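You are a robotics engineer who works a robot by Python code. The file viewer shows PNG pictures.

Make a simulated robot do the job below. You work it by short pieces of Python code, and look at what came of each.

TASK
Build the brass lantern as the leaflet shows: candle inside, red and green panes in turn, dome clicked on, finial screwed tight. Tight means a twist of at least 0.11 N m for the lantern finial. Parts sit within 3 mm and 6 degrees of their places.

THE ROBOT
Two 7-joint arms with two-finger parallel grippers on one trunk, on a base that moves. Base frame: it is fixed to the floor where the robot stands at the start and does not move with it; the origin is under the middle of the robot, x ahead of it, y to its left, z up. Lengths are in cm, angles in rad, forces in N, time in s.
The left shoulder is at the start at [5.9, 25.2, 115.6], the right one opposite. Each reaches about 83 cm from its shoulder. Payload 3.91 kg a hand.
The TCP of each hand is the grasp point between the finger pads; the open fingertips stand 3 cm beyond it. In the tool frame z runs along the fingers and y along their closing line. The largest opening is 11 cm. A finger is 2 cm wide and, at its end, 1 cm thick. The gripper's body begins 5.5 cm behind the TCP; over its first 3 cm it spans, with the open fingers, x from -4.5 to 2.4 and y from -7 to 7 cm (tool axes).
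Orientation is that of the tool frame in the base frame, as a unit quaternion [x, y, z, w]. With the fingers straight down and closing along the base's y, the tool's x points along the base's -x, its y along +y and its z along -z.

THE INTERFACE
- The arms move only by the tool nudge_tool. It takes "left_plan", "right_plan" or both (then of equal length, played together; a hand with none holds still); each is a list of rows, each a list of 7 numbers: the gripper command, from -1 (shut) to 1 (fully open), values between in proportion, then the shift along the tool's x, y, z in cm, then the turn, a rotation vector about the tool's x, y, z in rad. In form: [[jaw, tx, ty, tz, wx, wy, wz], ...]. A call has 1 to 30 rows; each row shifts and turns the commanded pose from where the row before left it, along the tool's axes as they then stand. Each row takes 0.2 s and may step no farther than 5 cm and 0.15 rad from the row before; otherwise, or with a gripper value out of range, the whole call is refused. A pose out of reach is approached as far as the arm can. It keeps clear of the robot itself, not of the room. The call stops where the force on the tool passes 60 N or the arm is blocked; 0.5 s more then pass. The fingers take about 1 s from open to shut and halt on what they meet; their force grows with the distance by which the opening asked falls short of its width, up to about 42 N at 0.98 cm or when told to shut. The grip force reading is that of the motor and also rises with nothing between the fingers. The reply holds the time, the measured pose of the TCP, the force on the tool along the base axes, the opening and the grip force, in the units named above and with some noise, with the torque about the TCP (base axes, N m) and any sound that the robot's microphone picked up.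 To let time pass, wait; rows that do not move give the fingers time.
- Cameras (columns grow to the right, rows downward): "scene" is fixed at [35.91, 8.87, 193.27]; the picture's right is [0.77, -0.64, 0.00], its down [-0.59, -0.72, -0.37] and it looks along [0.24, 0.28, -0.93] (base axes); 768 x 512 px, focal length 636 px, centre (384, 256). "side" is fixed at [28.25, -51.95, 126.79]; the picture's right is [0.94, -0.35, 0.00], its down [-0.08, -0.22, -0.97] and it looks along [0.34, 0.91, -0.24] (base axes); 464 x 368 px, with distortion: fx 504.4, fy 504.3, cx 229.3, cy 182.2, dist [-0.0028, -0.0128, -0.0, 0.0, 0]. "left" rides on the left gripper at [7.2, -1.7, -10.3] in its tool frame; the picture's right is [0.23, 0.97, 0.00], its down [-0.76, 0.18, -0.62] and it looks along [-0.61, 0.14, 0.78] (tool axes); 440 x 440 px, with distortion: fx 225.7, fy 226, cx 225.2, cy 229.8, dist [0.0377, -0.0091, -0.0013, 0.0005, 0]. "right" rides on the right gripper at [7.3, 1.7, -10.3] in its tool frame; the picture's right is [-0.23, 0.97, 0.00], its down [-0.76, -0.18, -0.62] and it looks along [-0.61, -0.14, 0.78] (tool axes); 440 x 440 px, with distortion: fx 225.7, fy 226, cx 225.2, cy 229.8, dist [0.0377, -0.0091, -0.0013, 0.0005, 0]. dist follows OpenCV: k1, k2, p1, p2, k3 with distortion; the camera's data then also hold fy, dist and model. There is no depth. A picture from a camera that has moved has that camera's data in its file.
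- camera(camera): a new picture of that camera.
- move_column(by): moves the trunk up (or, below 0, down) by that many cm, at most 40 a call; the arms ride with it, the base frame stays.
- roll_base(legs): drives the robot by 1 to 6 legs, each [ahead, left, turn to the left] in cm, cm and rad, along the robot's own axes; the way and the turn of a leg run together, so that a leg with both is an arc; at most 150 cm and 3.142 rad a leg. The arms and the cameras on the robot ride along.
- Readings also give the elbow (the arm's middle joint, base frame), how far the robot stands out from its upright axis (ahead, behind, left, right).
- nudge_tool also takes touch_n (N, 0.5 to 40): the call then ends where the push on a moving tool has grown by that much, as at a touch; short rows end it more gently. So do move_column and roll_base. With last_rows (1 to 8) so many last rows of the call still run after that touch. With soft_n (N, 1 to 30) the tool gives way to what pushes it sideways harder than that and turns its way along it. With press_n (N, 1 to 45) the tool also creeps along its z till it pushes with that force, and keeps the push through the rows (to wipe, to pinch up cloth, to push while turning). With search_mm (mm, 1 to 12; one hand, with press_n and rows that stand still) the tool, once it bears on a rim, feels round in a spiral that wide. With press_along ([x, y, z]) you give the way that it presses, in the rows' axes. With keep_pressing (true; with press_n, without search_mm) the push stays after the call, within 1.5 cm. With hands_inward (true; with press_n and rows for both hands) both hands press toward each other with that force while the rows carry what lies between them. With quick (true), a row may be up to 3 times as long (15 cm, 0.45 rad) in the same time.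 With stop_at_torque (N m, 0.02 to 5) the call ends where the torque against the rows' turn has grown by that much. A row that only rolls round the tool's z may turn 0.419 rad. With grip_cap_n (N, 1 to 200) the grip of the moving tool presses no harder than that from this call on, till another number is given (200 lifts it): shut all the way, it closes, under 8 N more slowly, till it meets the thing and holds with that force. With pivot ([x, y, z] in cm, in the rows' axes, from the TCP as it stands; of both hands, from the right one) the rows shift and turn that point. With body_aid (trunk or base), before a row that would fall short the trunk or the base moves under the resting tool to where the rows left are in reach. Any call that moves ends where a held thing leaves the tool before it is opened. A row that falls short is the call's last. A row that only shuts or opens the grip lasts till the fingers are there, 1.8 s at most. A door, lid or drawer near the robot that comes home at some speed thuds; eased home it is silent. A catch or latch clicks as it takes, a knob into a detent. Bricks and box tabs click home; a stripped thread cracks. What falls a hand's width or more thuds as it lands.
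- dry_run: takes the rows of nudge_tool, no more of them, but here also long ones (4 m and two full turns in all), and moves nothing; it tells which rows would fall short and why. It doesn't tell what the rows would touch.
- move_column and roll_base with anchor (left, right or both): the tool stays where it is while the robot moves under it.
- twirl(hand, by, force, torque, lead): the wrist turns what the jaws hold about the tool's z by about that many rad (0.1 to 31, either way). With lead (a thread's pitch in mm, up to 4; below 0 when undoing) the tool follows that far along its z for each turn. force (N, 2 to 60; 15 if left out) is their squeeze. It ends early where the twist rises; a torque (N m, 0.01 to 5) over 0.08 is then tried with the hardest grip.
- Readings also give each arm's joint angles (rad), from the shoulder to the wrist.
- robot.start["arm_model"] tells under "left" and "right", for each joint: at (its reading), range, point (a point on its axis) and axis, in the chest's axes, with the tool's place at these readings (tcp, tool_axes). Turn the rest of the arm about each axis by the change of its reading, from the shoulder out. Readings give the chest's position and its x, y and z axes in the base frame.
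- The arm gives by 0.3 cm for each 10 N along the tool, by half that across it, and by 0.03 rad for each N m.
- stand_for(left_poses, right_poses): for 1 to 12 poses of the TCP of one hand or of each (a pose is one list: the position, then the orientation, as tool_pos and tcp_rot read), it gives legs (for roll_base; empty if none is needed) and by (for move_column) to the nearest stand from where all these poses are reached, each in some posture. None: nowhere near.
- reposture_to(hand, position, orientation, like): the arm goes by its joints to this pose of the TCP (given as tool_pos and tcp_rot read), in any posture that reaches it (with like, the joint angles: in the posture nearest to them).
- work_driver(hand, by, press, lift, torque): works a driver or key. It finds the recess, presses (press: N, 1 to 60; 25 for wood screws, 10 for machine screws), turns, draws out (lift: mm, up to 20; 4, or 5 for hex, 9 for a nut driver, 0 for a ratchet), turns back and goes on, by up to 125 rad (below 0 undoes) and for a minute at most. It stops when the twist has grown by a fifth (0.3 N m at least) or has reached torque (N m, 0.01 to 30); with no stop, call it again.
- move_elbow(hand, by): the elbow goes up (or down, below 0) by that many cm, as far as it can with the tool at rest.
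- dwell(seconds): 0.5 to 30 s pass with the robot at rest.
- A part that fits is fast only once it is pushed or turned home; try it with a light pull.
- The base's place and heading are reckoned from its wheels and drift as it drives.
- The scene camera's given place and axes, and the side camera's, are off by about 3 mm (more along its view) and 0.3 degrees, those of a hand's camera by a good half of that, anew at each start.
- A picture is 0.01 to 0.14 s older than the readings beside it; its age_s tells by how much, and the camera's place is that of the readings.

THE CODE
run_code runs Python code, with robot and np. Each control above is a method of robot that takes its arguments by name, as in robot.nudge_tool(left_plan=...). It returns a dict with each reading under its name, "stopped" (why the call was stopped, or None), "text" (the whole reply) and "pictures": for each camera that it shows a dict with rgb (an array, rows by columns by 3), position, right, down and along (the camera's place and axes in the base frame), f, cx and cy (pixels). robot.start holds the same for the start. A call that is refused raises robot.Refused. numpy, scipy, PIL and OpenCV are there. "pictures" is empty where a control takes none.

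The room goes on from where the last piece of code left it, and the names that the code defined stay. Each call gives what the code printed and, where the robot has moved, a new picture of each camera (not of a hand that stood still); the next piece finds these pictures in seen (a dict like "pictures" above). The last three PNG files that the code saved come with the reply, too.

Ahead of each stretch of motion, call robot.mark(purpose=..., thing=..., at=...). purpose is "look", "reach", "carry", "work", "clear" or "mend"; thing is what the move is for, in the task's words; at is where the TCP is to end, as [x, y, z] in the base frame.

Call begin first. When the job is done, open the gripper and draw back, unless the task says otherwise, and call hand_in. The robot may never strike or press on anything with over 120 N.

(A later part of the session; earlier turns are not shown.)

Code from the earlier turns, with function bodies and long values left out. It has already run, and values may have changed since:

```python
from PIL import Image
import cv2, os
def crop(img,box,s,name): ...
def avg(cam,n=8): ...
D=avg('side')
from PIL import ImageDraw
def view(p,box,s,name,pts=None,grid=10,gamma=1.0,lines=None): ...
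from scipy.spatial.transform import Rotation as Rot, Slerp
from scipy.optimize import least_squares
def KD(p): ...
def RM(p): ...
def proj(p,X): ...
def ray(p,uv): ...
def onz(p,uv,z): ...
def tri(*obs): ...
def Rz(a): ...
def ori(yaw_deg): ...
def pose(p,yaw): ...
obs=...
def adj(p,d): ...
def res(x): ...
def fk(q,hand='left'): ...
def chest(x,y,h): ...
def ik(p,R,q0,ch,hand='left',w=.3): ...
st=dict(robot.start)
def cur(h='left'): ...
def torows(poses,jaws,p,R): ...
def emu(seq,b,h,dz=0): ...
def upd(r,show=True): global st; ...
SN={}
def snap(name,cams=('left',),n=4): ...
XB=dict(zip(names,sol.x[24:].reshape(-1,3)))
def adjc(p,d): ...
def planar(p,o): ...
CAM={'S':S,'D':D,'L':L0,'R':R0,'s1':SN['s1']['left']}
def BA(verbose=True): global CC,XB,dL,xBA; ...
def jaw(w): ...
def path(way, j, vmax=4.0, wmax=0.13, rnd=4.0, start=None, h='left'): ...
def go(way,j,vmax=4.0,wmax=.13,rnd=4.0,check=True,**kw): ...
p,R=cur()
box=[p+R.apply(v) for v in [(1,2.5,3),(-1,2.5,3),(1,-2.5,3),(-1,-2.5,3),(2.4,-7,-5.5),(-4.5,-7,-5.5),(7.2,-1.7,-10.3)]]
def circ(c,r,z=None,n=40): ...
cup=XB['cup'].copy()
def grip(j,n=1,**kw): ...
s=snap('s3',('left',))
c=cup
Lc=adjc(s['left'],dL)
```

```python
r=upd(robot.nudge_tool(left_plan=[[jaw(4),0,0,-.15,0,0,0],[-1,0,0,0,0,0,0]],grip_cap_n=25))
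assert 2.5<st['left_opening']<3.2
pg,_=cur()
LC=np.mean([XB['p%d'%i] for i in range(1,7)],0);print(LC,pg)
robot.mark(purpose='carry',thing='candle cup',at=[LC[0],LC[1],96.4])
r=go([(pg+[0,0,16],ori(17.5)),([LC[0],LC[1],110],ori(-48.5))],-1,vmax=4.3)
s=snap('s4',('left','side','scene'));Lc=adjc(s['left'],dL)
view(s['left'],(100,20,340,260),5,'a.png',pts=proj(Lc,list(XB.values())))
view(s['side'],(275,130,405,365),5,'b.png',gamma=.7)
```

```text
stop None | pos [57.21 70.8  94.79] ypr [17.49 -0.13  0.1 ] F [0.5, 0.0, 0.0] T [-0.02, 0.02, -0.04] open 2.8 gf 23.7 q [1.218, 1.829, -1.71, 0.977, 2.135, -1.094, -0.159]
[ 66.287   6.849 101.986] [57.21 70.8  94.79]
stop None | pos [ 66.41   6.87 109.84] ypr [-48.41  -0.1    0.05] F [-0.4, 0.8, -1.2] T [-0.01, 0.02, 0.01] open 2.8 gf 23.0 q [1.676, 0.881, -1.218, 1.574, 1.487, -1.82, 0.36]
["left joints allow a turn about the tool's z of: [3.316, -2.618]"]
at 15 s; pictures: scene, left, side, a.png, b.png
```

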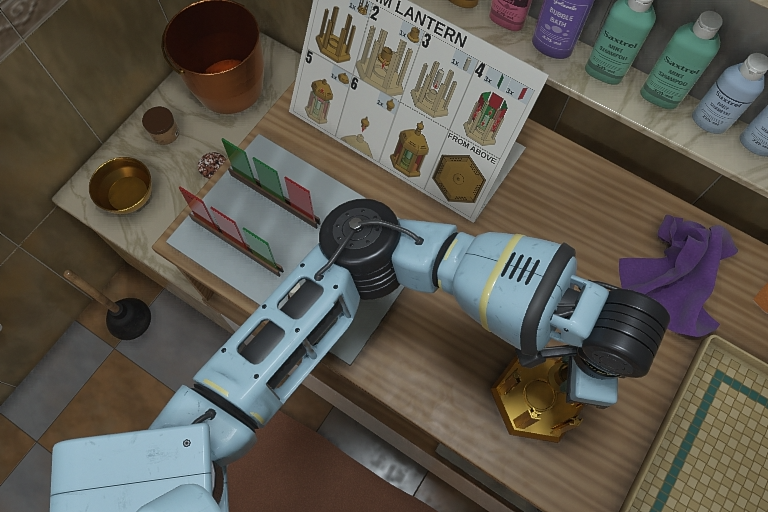

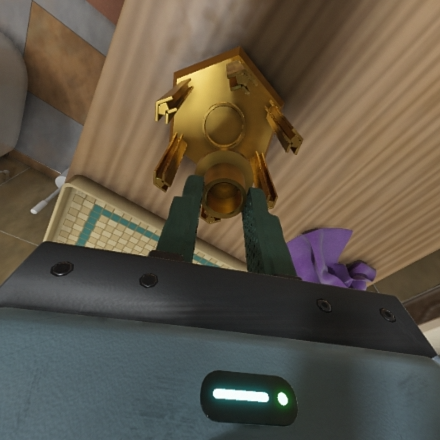

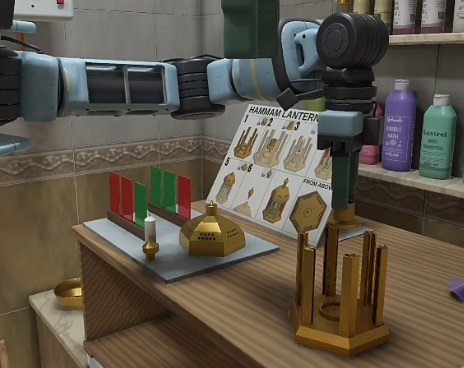

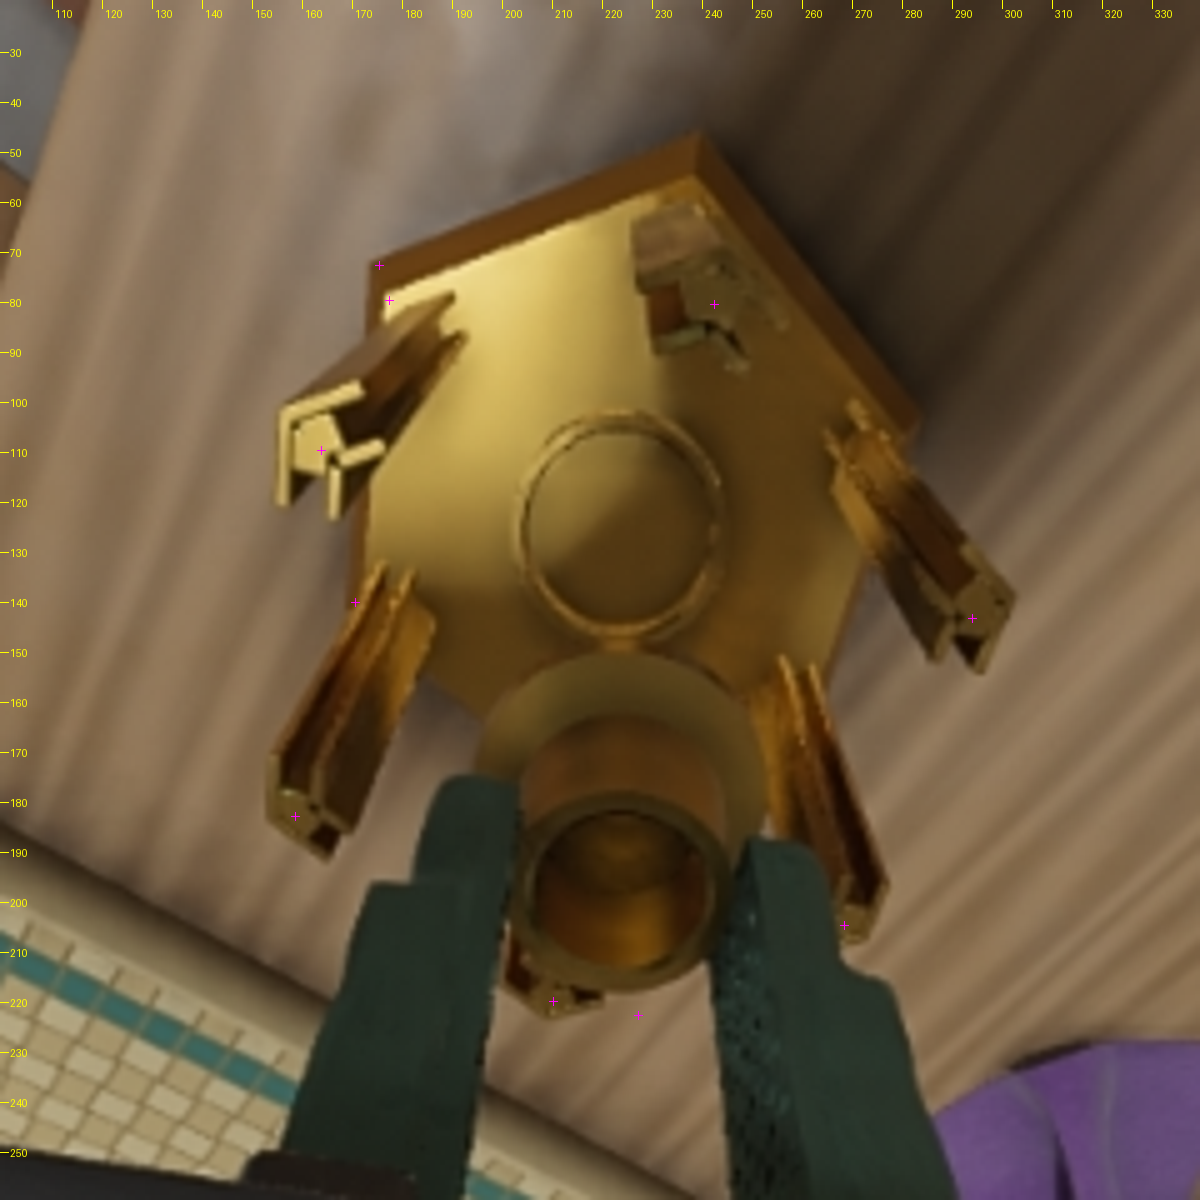

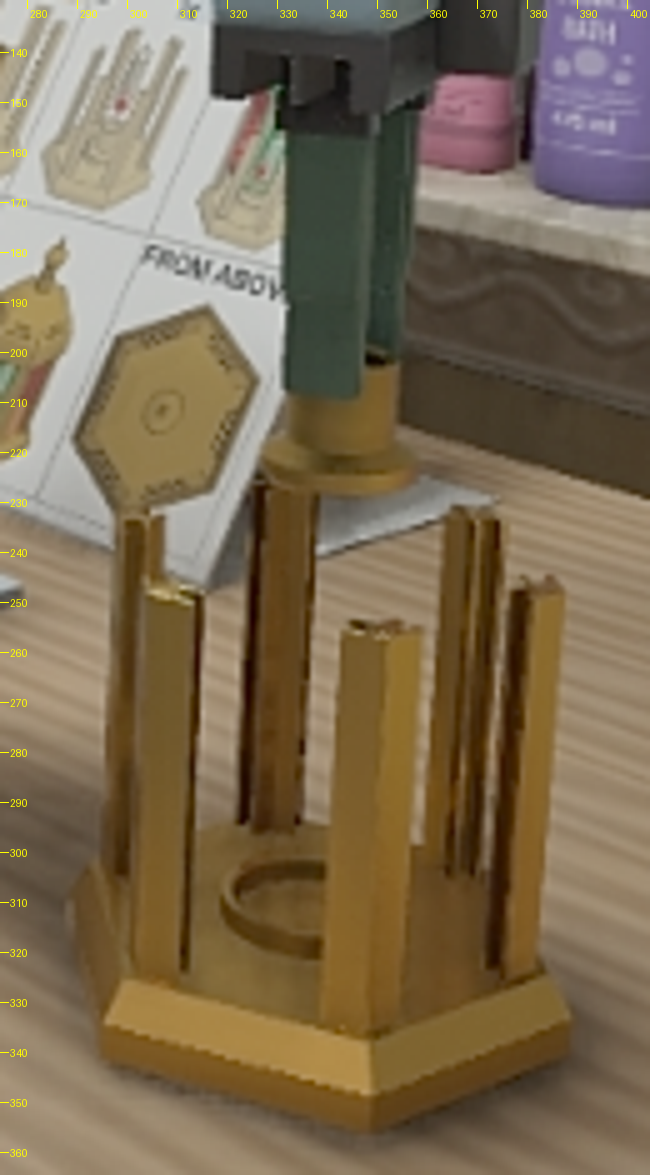

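```python
def edge_fit(p,curves,x0,free,cam=None,rng=2.5,iters=4,prior=None,verbose=True):
    # curves(x)-> list of (N,3) polylines; snaps to colour gradient
    cam=cam or adjc(p,dL);img=cv2.GaussianBlur(p['rgb'].astype(np.float32),(0,0),.6);img=np.sqrt(img)
    x=np.array(x0,float)
    for it in range(iters):
        U=[proj(cam,c) for c in curves(x)];N=[]
        for u in U:
            t=np.gradient(u,axis=0);t/=np.linalg.norm(t,axis=1)[:,None];N.append(np.c_[-t[:,1],t[:,0]])
        U=np.vstack(U);N=np.vstack(N);rr=rng if it<2 else min(rng,1.5);ss=np.arange(-rr,rr+.01,.125)
        def samp(o):
            Q=(U[:,None]+N[:,None]*(ss+o)[None,:,None]).astype(np.float32);return cv2.remap(img,Q[...,0],Q[...,1],cv2.INTER_CUBIC)
        g=np.linalg.norm(samp(.5)-samp(-.5),axis=2);k=g.argmax(1);ok=(k>0)&(k<len(ss)-1)&(g.max(1)>.15)
        T=U+N*ss[k][:,None]
        def res(y):
            z=x.copy();z[free]=y;r=(((proj(cam,np.vstack(curves(z)))-T)*N).sum(1))[ok]/.3
            return r if prior is None else np.r_[r,prior(z)]
        so=least_squares(res,x[free],loss='cauchy');x[free]=so.x
    if verbose:print('fit',x,'n',ok.sum(),'/',len(ok),'med',np.median(np.abs(so.fun))*.3)
    return x
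def arc(c,r,z,a0,a1,n=20):
    a=np.radians(np.linspace(a0,a1,n));return np.c_[c[0]+r*np.cos(a),c[1]+r*np.sin(a),np.full(n,z)]
s=SN['s4'];Lc=adjc(s['left'],dL);p,R=cur()
xr=edge_fit(s['left'],lambda x:[circ(x,x[2],91.05)],[*onz(Lc,(223.5,125),91.05)[:2],2.3],[0,1,2],rng=1.5)
zt=p[2]-(pg[2]-92.46)
xc=edge_fit(s['left'],lambda x:[circ(x,x[2],zt)],[*onz(Lc,(224,197.5),zt)[:2],1.15],[0,1,2],rng=1.5)
xf=edge_fit(s['left'],lambda x:[arc(x,x[2],zt-3.3,40,220)],[p[0],p[1],2.2],[0,1,2])
print(p)
view(s['left'],(180,90,270,230),8,'a.png',lines=[proj(Lc,x) for x in (circ(xr,xr[2],91.05),circ(xc,xc[2],zt),circ(xf,xf[2],zt-3.3))])
for uv in [(154.8,100.8),(171.3,95.3),(172.5,98),(154.7,120),(157.5,120.5),(175.5,107.3),(176.5,110),(165,123),(167.6,123.3),(165.3,101.7),(168,109),(158,113),(164.3,114.3)]:
    X=onz(Lc,uv,101.98)-[xr[0],xr[1],0];print(uv,Rz(np.radians(-161.5)).apply(X)[:2],Rz(np.radians(-221.5)).apply(X)[:2])
view(s['left'],(140,60,200,130),14,'b.png',grid=5,gamma=.7)
view(s['left'],(215,40,315,220),7,'c.png',grid=10,gamma=.55)
```

```text
fit [66.06   7.01   2.248] n 39 / 41 med 0.33439568745606285
fit [66.364  6.944  1.163] n 38 / 41 med 0.2522660291949072
fit [66.582  6.72   2.278] n 18 / 20 med 0.0749420904401288
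[ 66.41   6.87 109.84]
(154.8, 100.8) [5.488 3.332] [ 5.629 -3.086]
(171.3, 95.3) [5.463 2.07 ] [ 4.525 -3.696]
(172.5, 98) [5.292 2.06 ] [ 4.43  -3.553]
(154.7, 120) [4.382 3.934] [ 5.598 -1.828]
(157.5, 120.5) [4.294 3.752] [ 5.396 -1.843]
(175.5, 107.3) [4.708 2.103] [ 4.175 -3.026]
(176.5, 110) [4.53  2.107] [ 4.09 -2.87]
(165, 123) [3.983 3.296] [ 4.846 -1.802]
(167.6, 123.3) [3.91  3.119] [ 4.656 -1.826]
(165.3, 101.7) [5.23  2.647] [ 4.907 -3.206]
(168, 109) [4.762 2.668] [ 4.691 -2.79 ]
(158, 113) [4.732 3.48 ] [ 5.38  -2.358]
(164.3, 114.3) [4.526 3.08 ] [ 4.93 -2.38]
at 15 s; pictures: a.png, b.png, c.png
```

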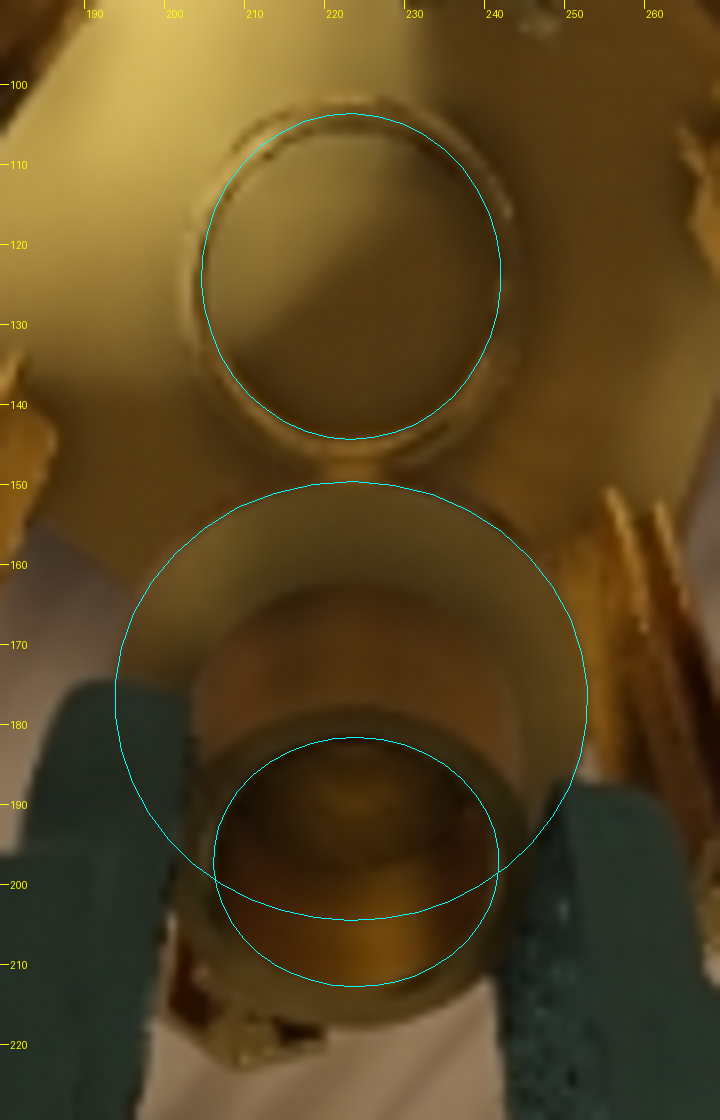

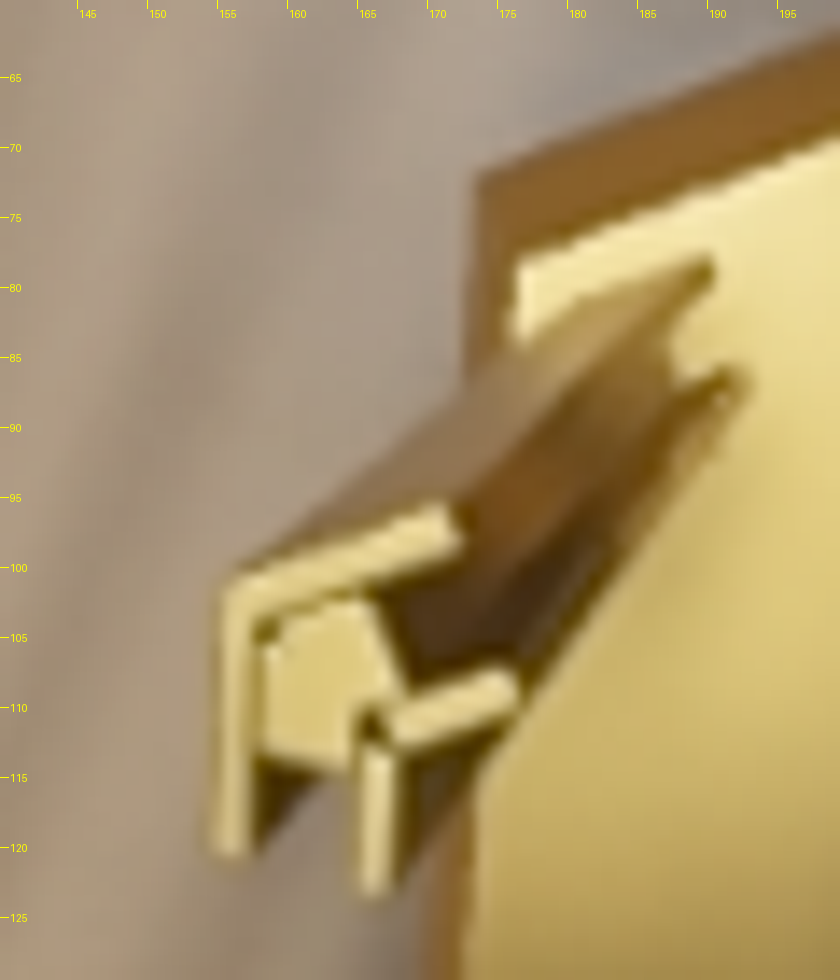

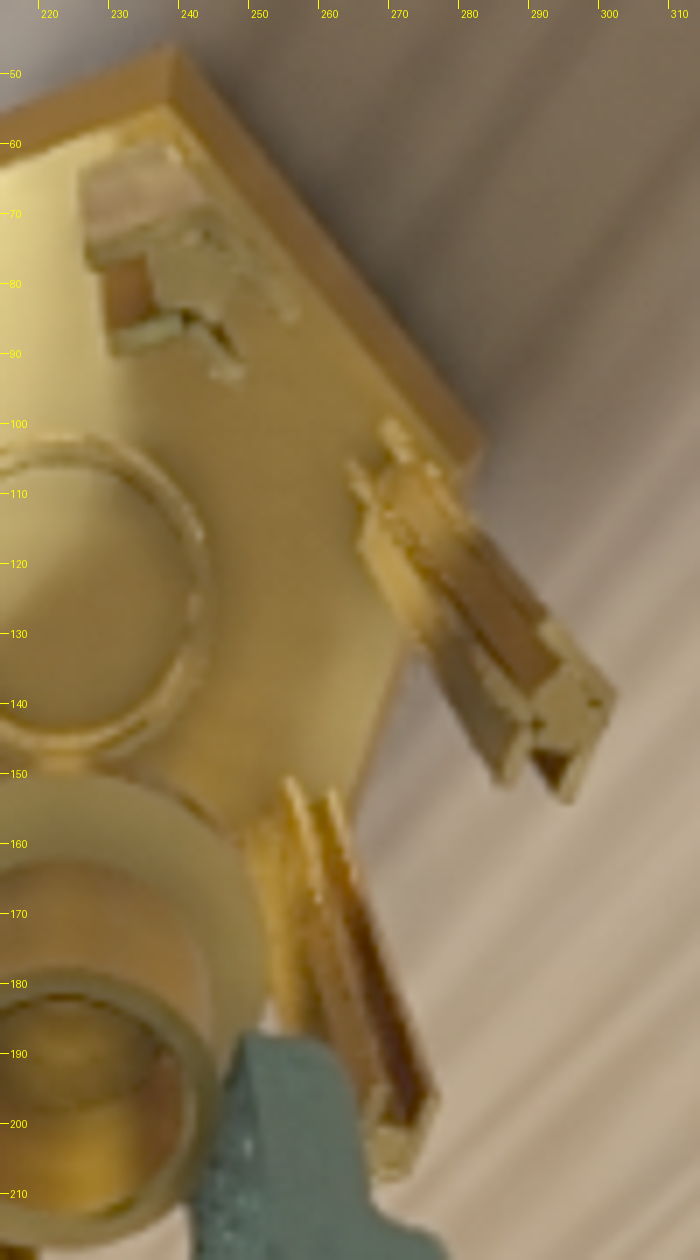

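```python
LN='cx cy th z0 hs h1 h2 A0 A1 a w t g b ri ro hr'.split()
LP=np.array([66.2,6.9,np.radians(11.5),88.3,1.0,2.2,13.7,6.55,5.95,5.12,.28,.2,2.0,2.58,2.3,2.6,.5])
T30=np.tan(np.pi/6)
def lan_segs(x):
    cx,cy,th,z0,hs,h1,h2,A0,A1,a,w,t,g,b,ri,ro,hr=x;ao=a+w+t;ai=a-w-t
    E=[((A0,-A0*T30,0),(A0,A0*T30,0),10),((A0,-A0*T30,hs),(A0,A0*T30,hs),10),((A1,-A1*T30,h1),(A1,A1*T30,h1),10)]
    for s in (1,-1):
        E+=[((ao,s*g,h2),(ao,s*ao*T30,h2),5),((a+w,s*g,h2),(a+w,s*b,h2),3),((a-w,s*g,h2),(a-w,s*b,h2),3),((ai,s*g,h2),(ai,s*ai*T30,h2),3),((a-w,s*b,h2),(a+w,s*b,h2),3),
            ((ao,s*g,h2),(a+w,s*g,h2),1),((ai,s*g,h2),(a-w,s*g,h2),1)]
        for u in (ao,ai): E+=[((u,s*g,h1),(u,s*g,h2),8)]
    E+=[((ao,ao*T30,h1),(ao,ao*T30,h2),8)]
    P=[];Dd=[]
    for p0,p1,n in E:
        p0=np.array(p0);p1=np.array(p1);f=(np.arange(n)+1)/(n+1);P.append(p0+f[:,None]*(p1-p0));Dd.append(np.tile((p1-p0)/np.linalg.norm(p1-p0),(n,1)))
    an=np.radians([-24,-12,0,12,24])
    for r in (ri,ro):
        P.append(np.c_[r*np.cos(an),r*np.sin(an),np.full(5,h1+hr)]);Dd.append(np.c_[-np.sin(an),np.cos(an),0*an])
    P=np.vstack(P);Dd=np.vstack(Dd);PP=[];DD=[]
    for k in range(6):
        c_,s_=np.cos(th+np.pi/6+k*np.pi/3),np.sin(th+np.pi/6+k*np.pi/3);M=np.array([[c_,s_,0],[-s_,c_,0],[0,0,1]])
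        PP.append(P@M+[cx,cy,z0]);DD.append(Dd@M)
    return np.vstack(PP),np.vstack(DD)
def lan_boxes(x):
    cx,cy,th,z0,hs,h1,h2,A0,A1,a,w,t,g,b,ri,ro,hr=x;ao=a+w+t;ai=a-w-t;B=[]
    for k in range(6):
        R=Rz(th+np.pi/6+k*np.pi/3);o=np.array([cx,cy,z0])
        B.append((o,R,[0,-A0*T30,0],[A0,A0*T30,hs]));B.append((o,R,[0,-A1*T30,0],[A1,A1*T30,h1]))
        for s in (1,-1):
            for u0,u1,v0,v1 in [(a+w,ao,g,ao*T30),(ai,a-w,g,ai*T30),(ai,ao,b,a*T30)]:
                B.append((o,R,[u0,min(s*v0,s*v1),h1],[u1,max(s*v0,s*v1),h2]))
    return B
def hand_boxes(s_):
    p=np.array(s_['left_tool_pos']);R=Rot.from_quat(s_['left_tcp_rot']);w=s_['left_opening']/2
    return [(p,R,[-1.4,w-.3,-6],[1.4,w+2,3.4]),(p,R,[-1.4,-w-2,-6],[1.4,-w+.3,3.4]),(p,R,[-2.8,-7,-20],[2.8,7,-5.2])]
def visible(c,P,B,eps=.03):
    ok=np.ones(len(P),bool)
    for o,R,lo,hi in B:
        M=R.as_matrix();a=(P-o)@M;d=(c-o)@M-a;d[np.abs(d)<1e-9]=1e-9
        t0=(np.array(lo)+eps-a)/d;t1=(np.array(hi)-eps-a)/d
        tn=np.minimum(t0,t1).max(1);tf=np.maximum(t0,t1).min(1);ok&=~((tn<tf)&(tf>0)&(tn<1))
    return ok
def match(cam,P,Dd,vis,rr,thr=.25):
    img=np.sqrt(cv2.GaussianBlur(cam['rgb'].astype(np.float32),(0,0),.5))
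    U=proj(cam,P);t=proj(cam,P+.05*Dd)-U;ln=np.linalg.norm(t,axis=1);t/=ln[:,None]+1e-9;N=np.c_[-t[:,1],t[:,0]]
    ss=np.arange(-rr,rr+.01,.1)
    def samp(o):
        Q=(U[:,None]+N[:,None]*(ss+o)[None,:,None]).astype(np.float32);return cv2.remap(img,Q[...,0],Q[...,1],cv2.INTER_CUBIC)
    g=np.linalg.norm(samp(.5)-samp(-.5),axis=2);k=g.argmax(1);H,W=img.shape[:2]
    ok=vis&(k>0)&(k<len(ss)-1)&(g.max(1)>thr)&(U[:,0]>4)&(U[:,1]>4)&(U[:,0]<W-4)&(U[:,1]<H-4)
    return np.where(ok)[0],(U+N*ss[k][:,None])[ok],N[ok]
def fit_lan(cam,x0,free,extra=[],rrs=(3,2.5,1.5,1.2,1.2),name=''):
    x=x0.copy()
    for rr in rrs:
        P,Dd=lan_segs(x);ii,T,N=match(cam,P,Dd,visible(cam['position'],P,lan_boxes(x)+extra),rr)
        def res(y):
            z=x.copy();z[free]=y;return np.r_[((proj(cam,lan_segs(z)[0][ii])-T)*N).sum(1)/.4,(y-x0[free])/.5]
        so=least_squares(res,x[free],loss='cauchy');x[free]=so.x
    print(name,{LN[i]:round(float(x[i] if i!=2 else np.degrees(x[i])),3) for i in free},len(ii),round(np.median(np.abs(so.fun))*.4,2));return x
def dots(p,box,s,name,U,gamma=.7,lines=None):
    view(p,box,s,name,gamma=gamma,lines=lines);im=Image.open(name);d=ImageDraw.Draw(im)
    for q in U:
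        X,Y=(q[0]+.5-box[0])*s,(q[1]+.5-box[1])*s;d.ellipse([X-1,Y-1,X+1,Y+1],fill=(0,255,255))
    im.save(name)
p,R=cur();ex4=hand_boxes(st)+[(p,R,[-2.3,-2.3,2],[2.3,2.3,6.2])]
x=fit_lan(Lc,LP,[0,1,2,3],ex4,name='s4')
x=fit_lan(Lc,x,[0,1,2,7,8,9,10,11,12,13,14,15],ex4,rrs=(2,1.5,1.2),name='s4')
xd=fit_lan(CC['D'],x,[0,2,3,4,5,6,7,8,9,16],name='D')
xs=fit_lan(CC['S'],x,[0,1,2,7,8,9],rrs=(2,1.5,1,1),name='S')
P_,_=lan_segs(x);dots(Lc,(140,35,315,230),6,'a.png',proj(Lc,P_[visible(Lc['position'],P_,lan_boxes(x)+ex4)]))
P_,_=lan_segs(xd);dots(D,(275,215,405,365),7,'b.png',proj(CC['D'],P_[visible(CC['D']['position'],P_,lan_boxes(xd))]))
```

```text
s4 {'cx': 66.161, 'cy': 6.95, 'th': 11.808, 'z0': 88.479} 349 0.3
s4 {'cx': 66.169, 'cy': 6.954, 'th': 11.752, 'A0': 6.533, 'A1': 5.959, 'a': 5.141, 'w': 0.257, 't': 0.199, 'g': 1.981, 'b': 2.523, 'ri': 2.336, 'ro': 2.603} 349 0.18
D {'cx': 66.408, 'th': 11.927, 'z0': 88.223, 'hs': 1.101, 'h1': 2.25, 'h2': 13.68, 'A0': 6.666, 'A1': 5.963, 'a': 5.23, 'hr': 0.53} 420 0.31
S {'cx': 66.202, 'cy': 6.857, 'th': 11.863, 'A0': 6.537, 'A1': 5.995, 'a': 5.186} 478 0.29
at 15 s; pictures: a.png, b.png
```

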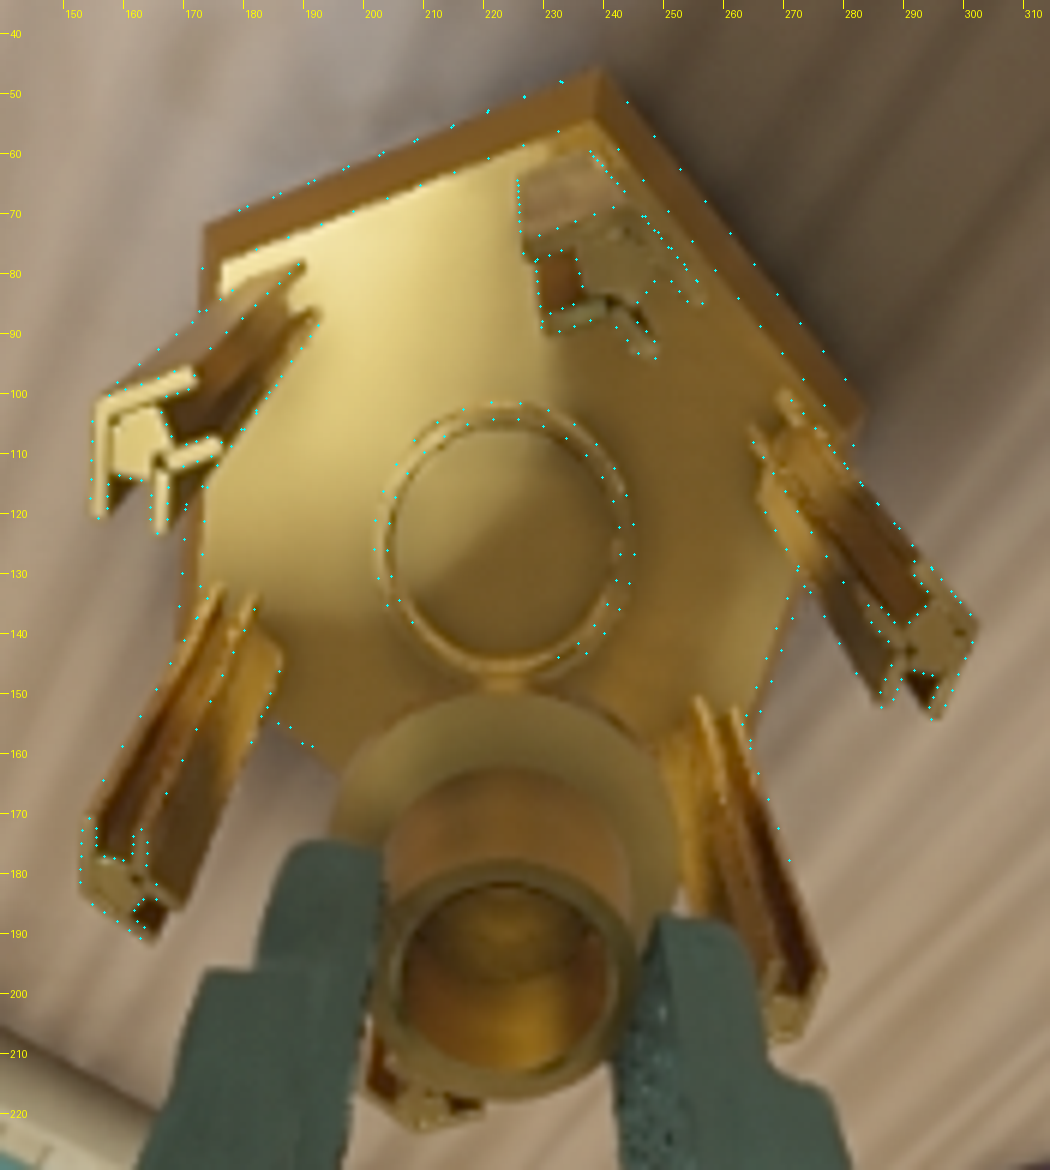

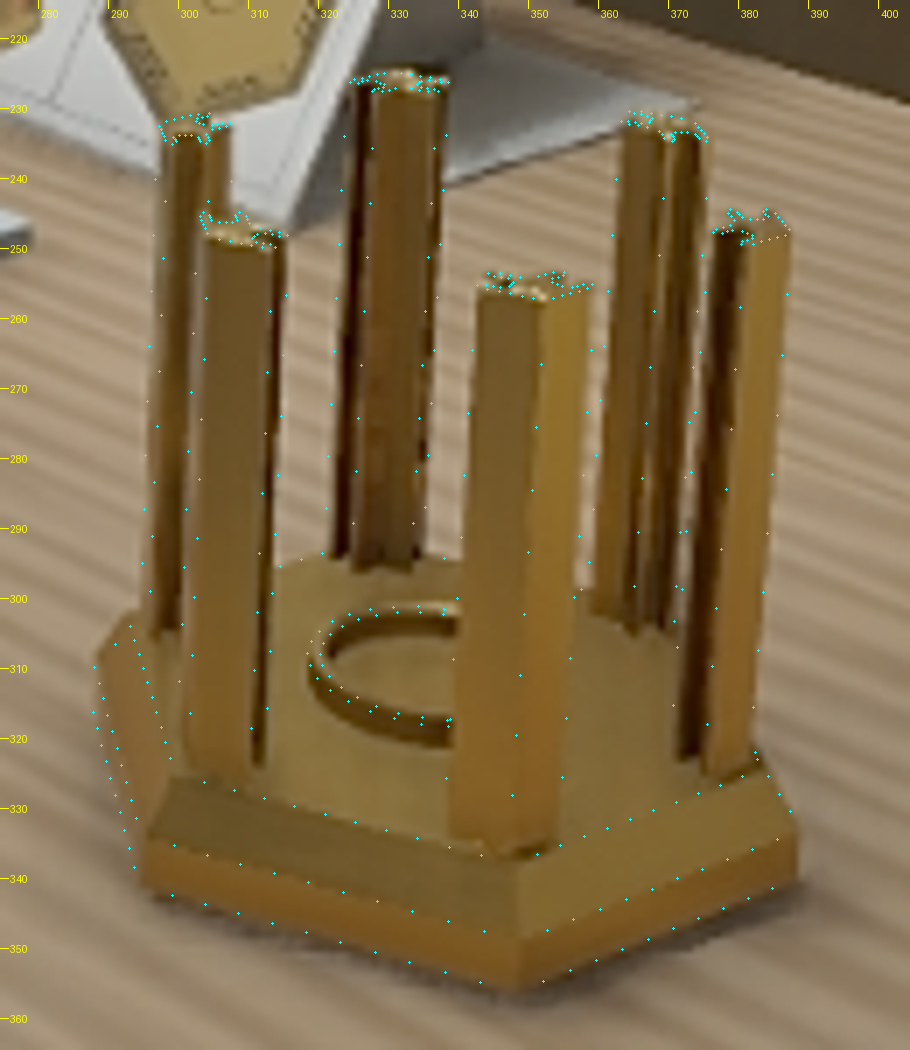

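```python
LP=np.array([66.2,6.92,np.radians(11.8),88.3,1.05,2.2,13.7,6.6,6.0,5.196,.265,.2,2.0,2.55,2.35,2.62,.5])
LP=fit_lan(Lc,LP,[0,1,2,3],ex4,rrs=(2,1.5,1.2),name='s4')
r=go([([LP[0],LP[1],97.8],ori(-48.3))],-1,vmax=2.5)
s=snap('s5',('left','side'));Lc=adjc(s['left'],dL);p,R=cur();ex5=hand_boxes(st)+[(p,R,[-2.3,-2.3,2],[2.3,2.3,6.2])]
x=fit_lan(Lc,LP,[0,1,2,3],ex5,name='s5')
P_,_=lan_segs(x);dots(Lc,(40,0,420,290),3.2,'a.png',proj(Lc,P_[visible(Lc['position'],P_,lan_boxes(x)+ex5)]))
view(s['side'],(290,240,390,340),9,'b.png',gamma=.6)
```

```text
s4 {'cx': 66.231, 'cy': 6.907, 'th': 11.748, 'z0': 88.281} 349 0.19
stop None | pos [66.37  6.83 97.88] ypr [-48.41  -0.21   0.09] F [0.8, 0.6, -1.6] T [0.02, 0.0, 0.02] open 2.8 gf 23.4 q [1.463, 0.888, -1.264, 1.576, 1.356, -1.604, 0.342]
["left joints allow a turn about the tool's z of: [3.316, -2.618]"]
s5 {'cx': 66.378, 'cy': 6.876, 'th': 11.864, 'z0': 88.502} 280 0.29
at 17 s; pictures: scene, left, side, a.png, b.png
```

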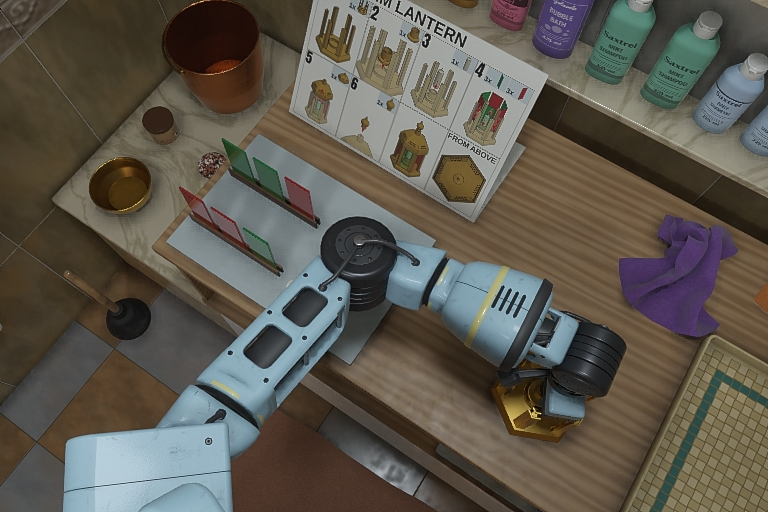

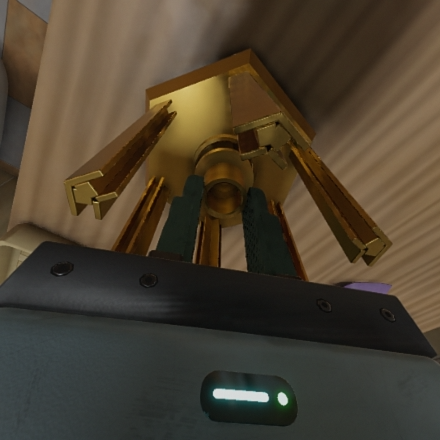

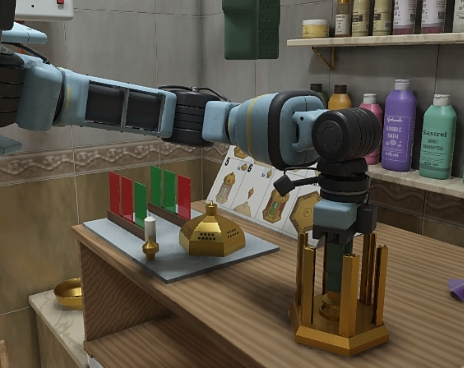

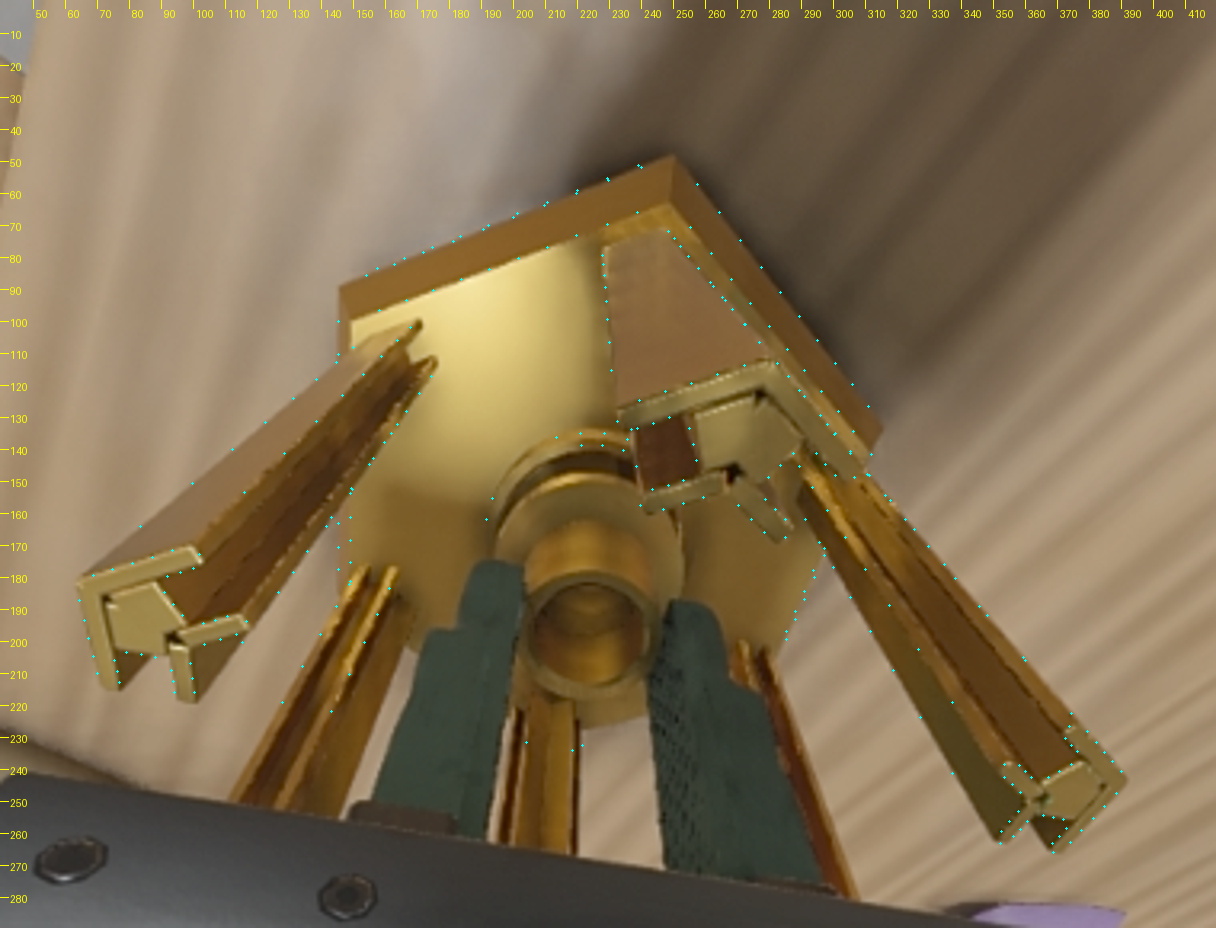

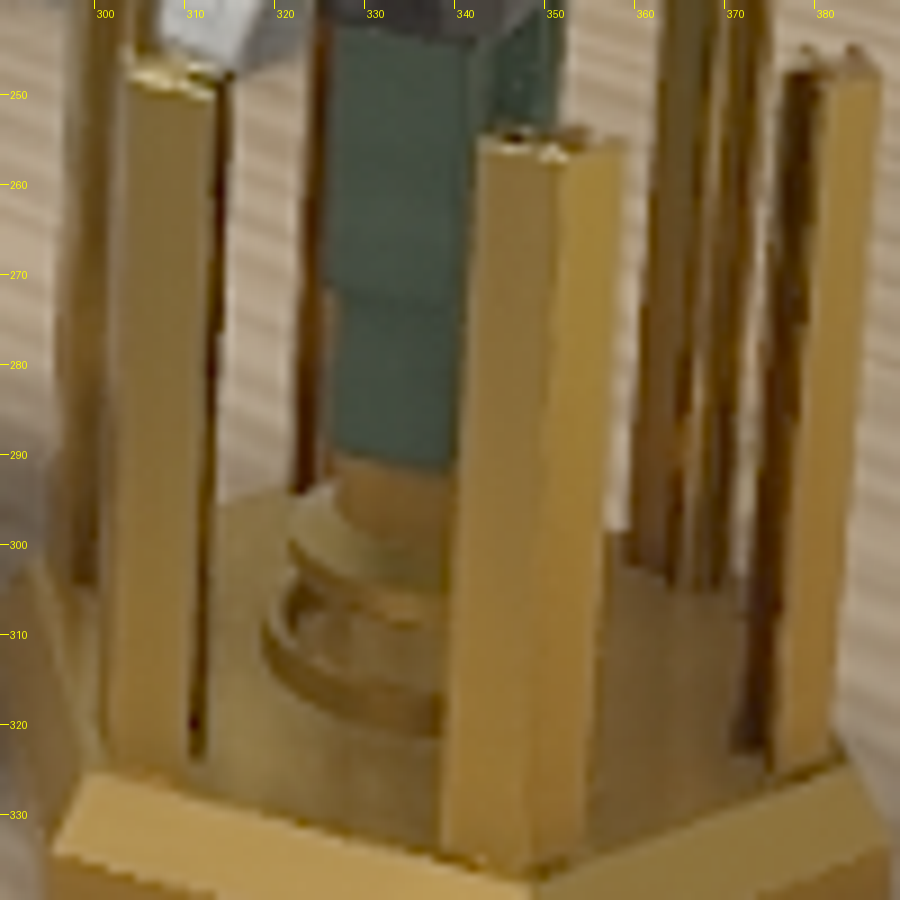

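```python
LV={'s4':(SN['s4']['left'],ex4),'s5':(SN['s5']['left'],ex5),'s1':(SN['s1']['left'],hand_boxes(SN['s1']['st']))}
def joint(LP0,dL0,keys,free,rrs=(3,2,1.5,1.2,1.2),sp=.06,sr=.0015):
    nf=len(free);y=np.r_[LP0[free],dL0,np.zeros(6*len(keys))]
    def un(y):
        z=LP0.copy();z[free]=y[:nf];return z,[adjc(LV[k][0],y[nf:nf+6]+y[nf+6+6*i:nf+12+6*i]) for i,k in enumerate(keys)]
    for rr in rrs:
        z,cs=un(y);P,Dd=lan_segs(z);M=[match(c,P,Dd,visible(c['position'],P,lan_boxes(z)+LV[k][1]),rr) for c,k in zip(cs,keys)]
        def res(y):
            z,cs=un(y);P=lan_segs(z)[0]
            r=np.concatenate([((proj(c,P[ii])-T)*N).sum(1)/.4 for c,(ii,T,N) in zip(cs,M)]);r=np.sign(r)*np.sqrt(np.log1p(r*r))*.5
            return np.r_[r,(y[:nf]-LP0[free])/.3,y[nf:nf+6]/[.15,.15,.2,.003,.003,.003],(y[nf+6:].reshape(-1,6)/[sp,sp,sp,sr,sr,sr]).ravel()]
        y=least_squares(res,y,x_scale='jac',max_nfev=12).x
    z,cs=un(y);print({LN[i]:round(float(z[i] if i!=2 else np.degrees(z[i])),3) for i in free});print('dL',y[nf:nf+3],np.degrees(y[nf+3:nf+6]))
    P=lan_segs(z)[0]
    for i,k in enumerate(keys):
        d=y[nf+6+6*i:nf+12+6*i];ii,T,N=M[i];print(k,d[:3],np.degrees(d[3:]),len(ii),np.median(np.abs(((proj(cs[i],P[ii])-T)*N).sum(1))))
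    return z,y[nf:nf+6],dict(zip(keys,cs))
z,dL2,cj=joint(LP,dL,['s1','s4','s5'],[0,1,2,3,4,5,7,8,10,11,12,13,14,15])
c5=cj['s5'];p,R=cur();zt=p[2]-(pg[2]-92.46)
for dz in (-.2,0,.2):
    xc=edge_fit(c5,lambda x:[circ(x,x[2],zt+dz)],[*onz(c5,(224,197.5),zt+dz)[:2],1.15],[0,1,2],cam=c5,rng=1.5)
for dz in (-3.6,-3.3,-3.0):
    xf=edge_fit(c5,lambda x:[arc(x,x[2],zt+dz,95,225)],[*onz(c5,(223.5,177.5),zt+dz)[:2],2.22],[0,1],cam=c5)
view(c5,(180,120,270,230),10,'a.png',gamma=.7,lines=[proj(c5,x) for x in (circ(z,z[14],z[3]+z[5]+.5),circ(z,2.2,zt-3.3),circ(z,1.15,zt))])
```

```text
{'cx': 66.293, 'cy': 6.82, 'th': 11.805, 'z0': 88.209, 'hs': 1.087, 'h1': 2.237, 'A0': 6.596, 'A1': 6.008, 'w': 0.265, 't': 0.195, 'g': 2.009, 'b': 2.552, 'ri': 2.366, 'ro': 2.616}
dL [ 0.042 -0.013 -0.062] [-0.021  0.057  0.069]
s1 [-0.001  0.009 -0.039] [ 0.003 -0.002 -0.015] 449 0.3340456200354096
s4 [0.016 0.064 0.018] [-0.064  0.053 -0.008] 350 0.17813772284209783
s5 [-0.009 -0.075  0.015] [ 0.056 -0.037  0.039] 208 0.24053675893714474
fit [66.374  6.749  1.183] n 35 / 41 med 0.17461683313614149
fit [66.279  6.819  1.164] n 35 / 41 med 0.17366337492482317
fit [66.179  6.889  1.148] n 35 / 41 med 0.18703586078779808
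fit [66.392  6.667  2.22 ] n 18 / 20 med 0.14987067192554873
fit [66.32   6.743  2.22 ] n 19 / 20 med 0.11792325492677734
fit [66.246  6.82   2.22 ] n 19 / 20 med 0.07702881239223636
at 17 s; pictures: a.png
```

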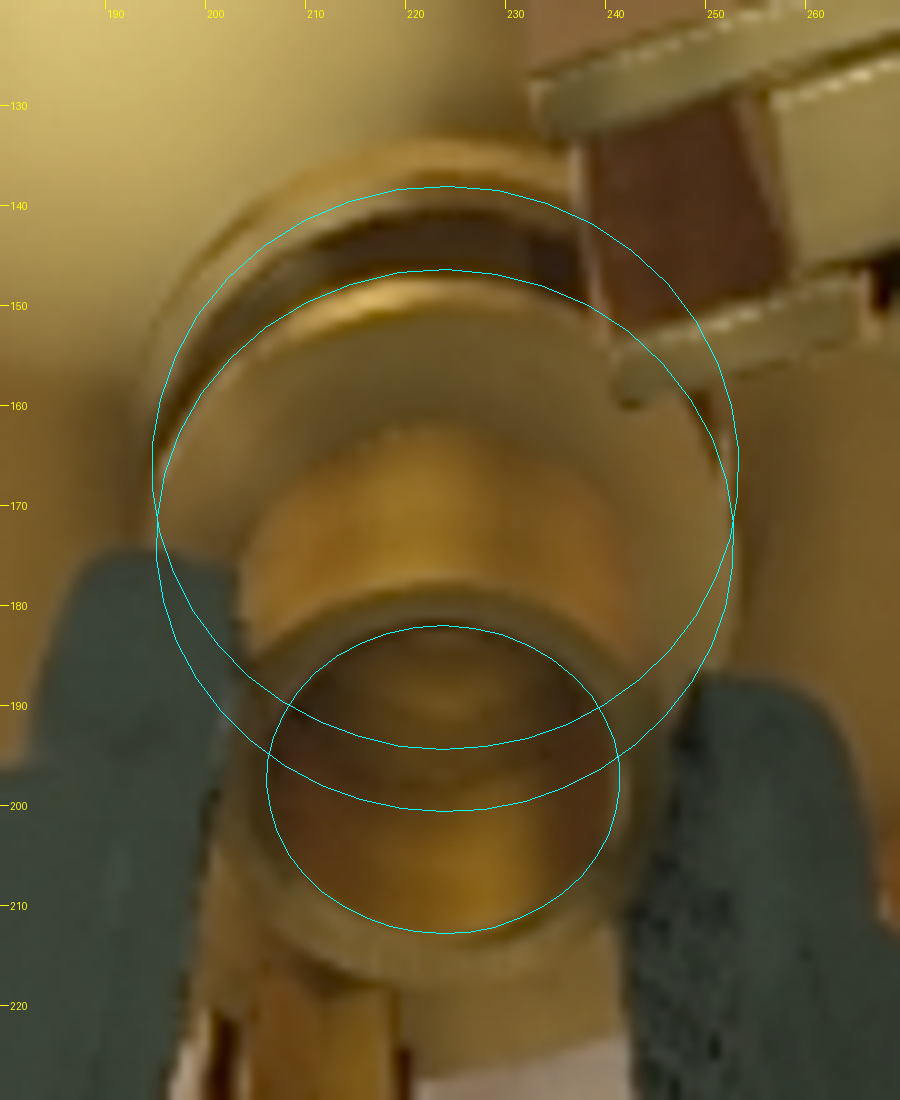

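```python
LP=z.copy();dL=dL2.copy()
def rows(rs,**kw):
    r=upd(robot.nudge_tool(left_plan=[list(map(float,x)) for x in rs],**kw))
    ex=[l for l in r['text'].split('\n') if not l.startswith(('left_tool','left_tcp','left_contact','left_wrist','left_open','left_grip','left_joint','left_elbow','left joints','right_','t:','trunk','robot x','stands','chest'))]
    if ex:print(ex)
    return r
r=rows([[-1,0,0,d,0,0,0] for d in (.35,.35,.25,.2,.15,.15,.15,.15)],touch_n=4)
s=snap('s6',('left','side'))
view(s['side'],(290,200,390,340),7,'b.png',gamma=.6);view(s['left'],(180,120,270,230),8,'a.png',gamma=.7)
```

```text
stop stopped in row 8 (left hand): the force on the tool changed by as much as was asked; the commanded pose now lies on the row's line, as far along as the tool got | pos [66.18  6.89 96.55] ypr [-48.41  -0.1    0.05] F [-0.9, 0.8, -0.8] T [0.04, -0.05, -0.01] open 2.8 gf 23.0 q [1.456, 0.888, -1.299, 1.567, 1.351, -1.564, 0.342]
["stopped in row 8 (left hand): the force on the tool changed by as much as was asked; the commanded pose now lies on the row's line, as far along as the tool got"]
at 19 s; pictures: scene, left, side, b.png, a.png
```

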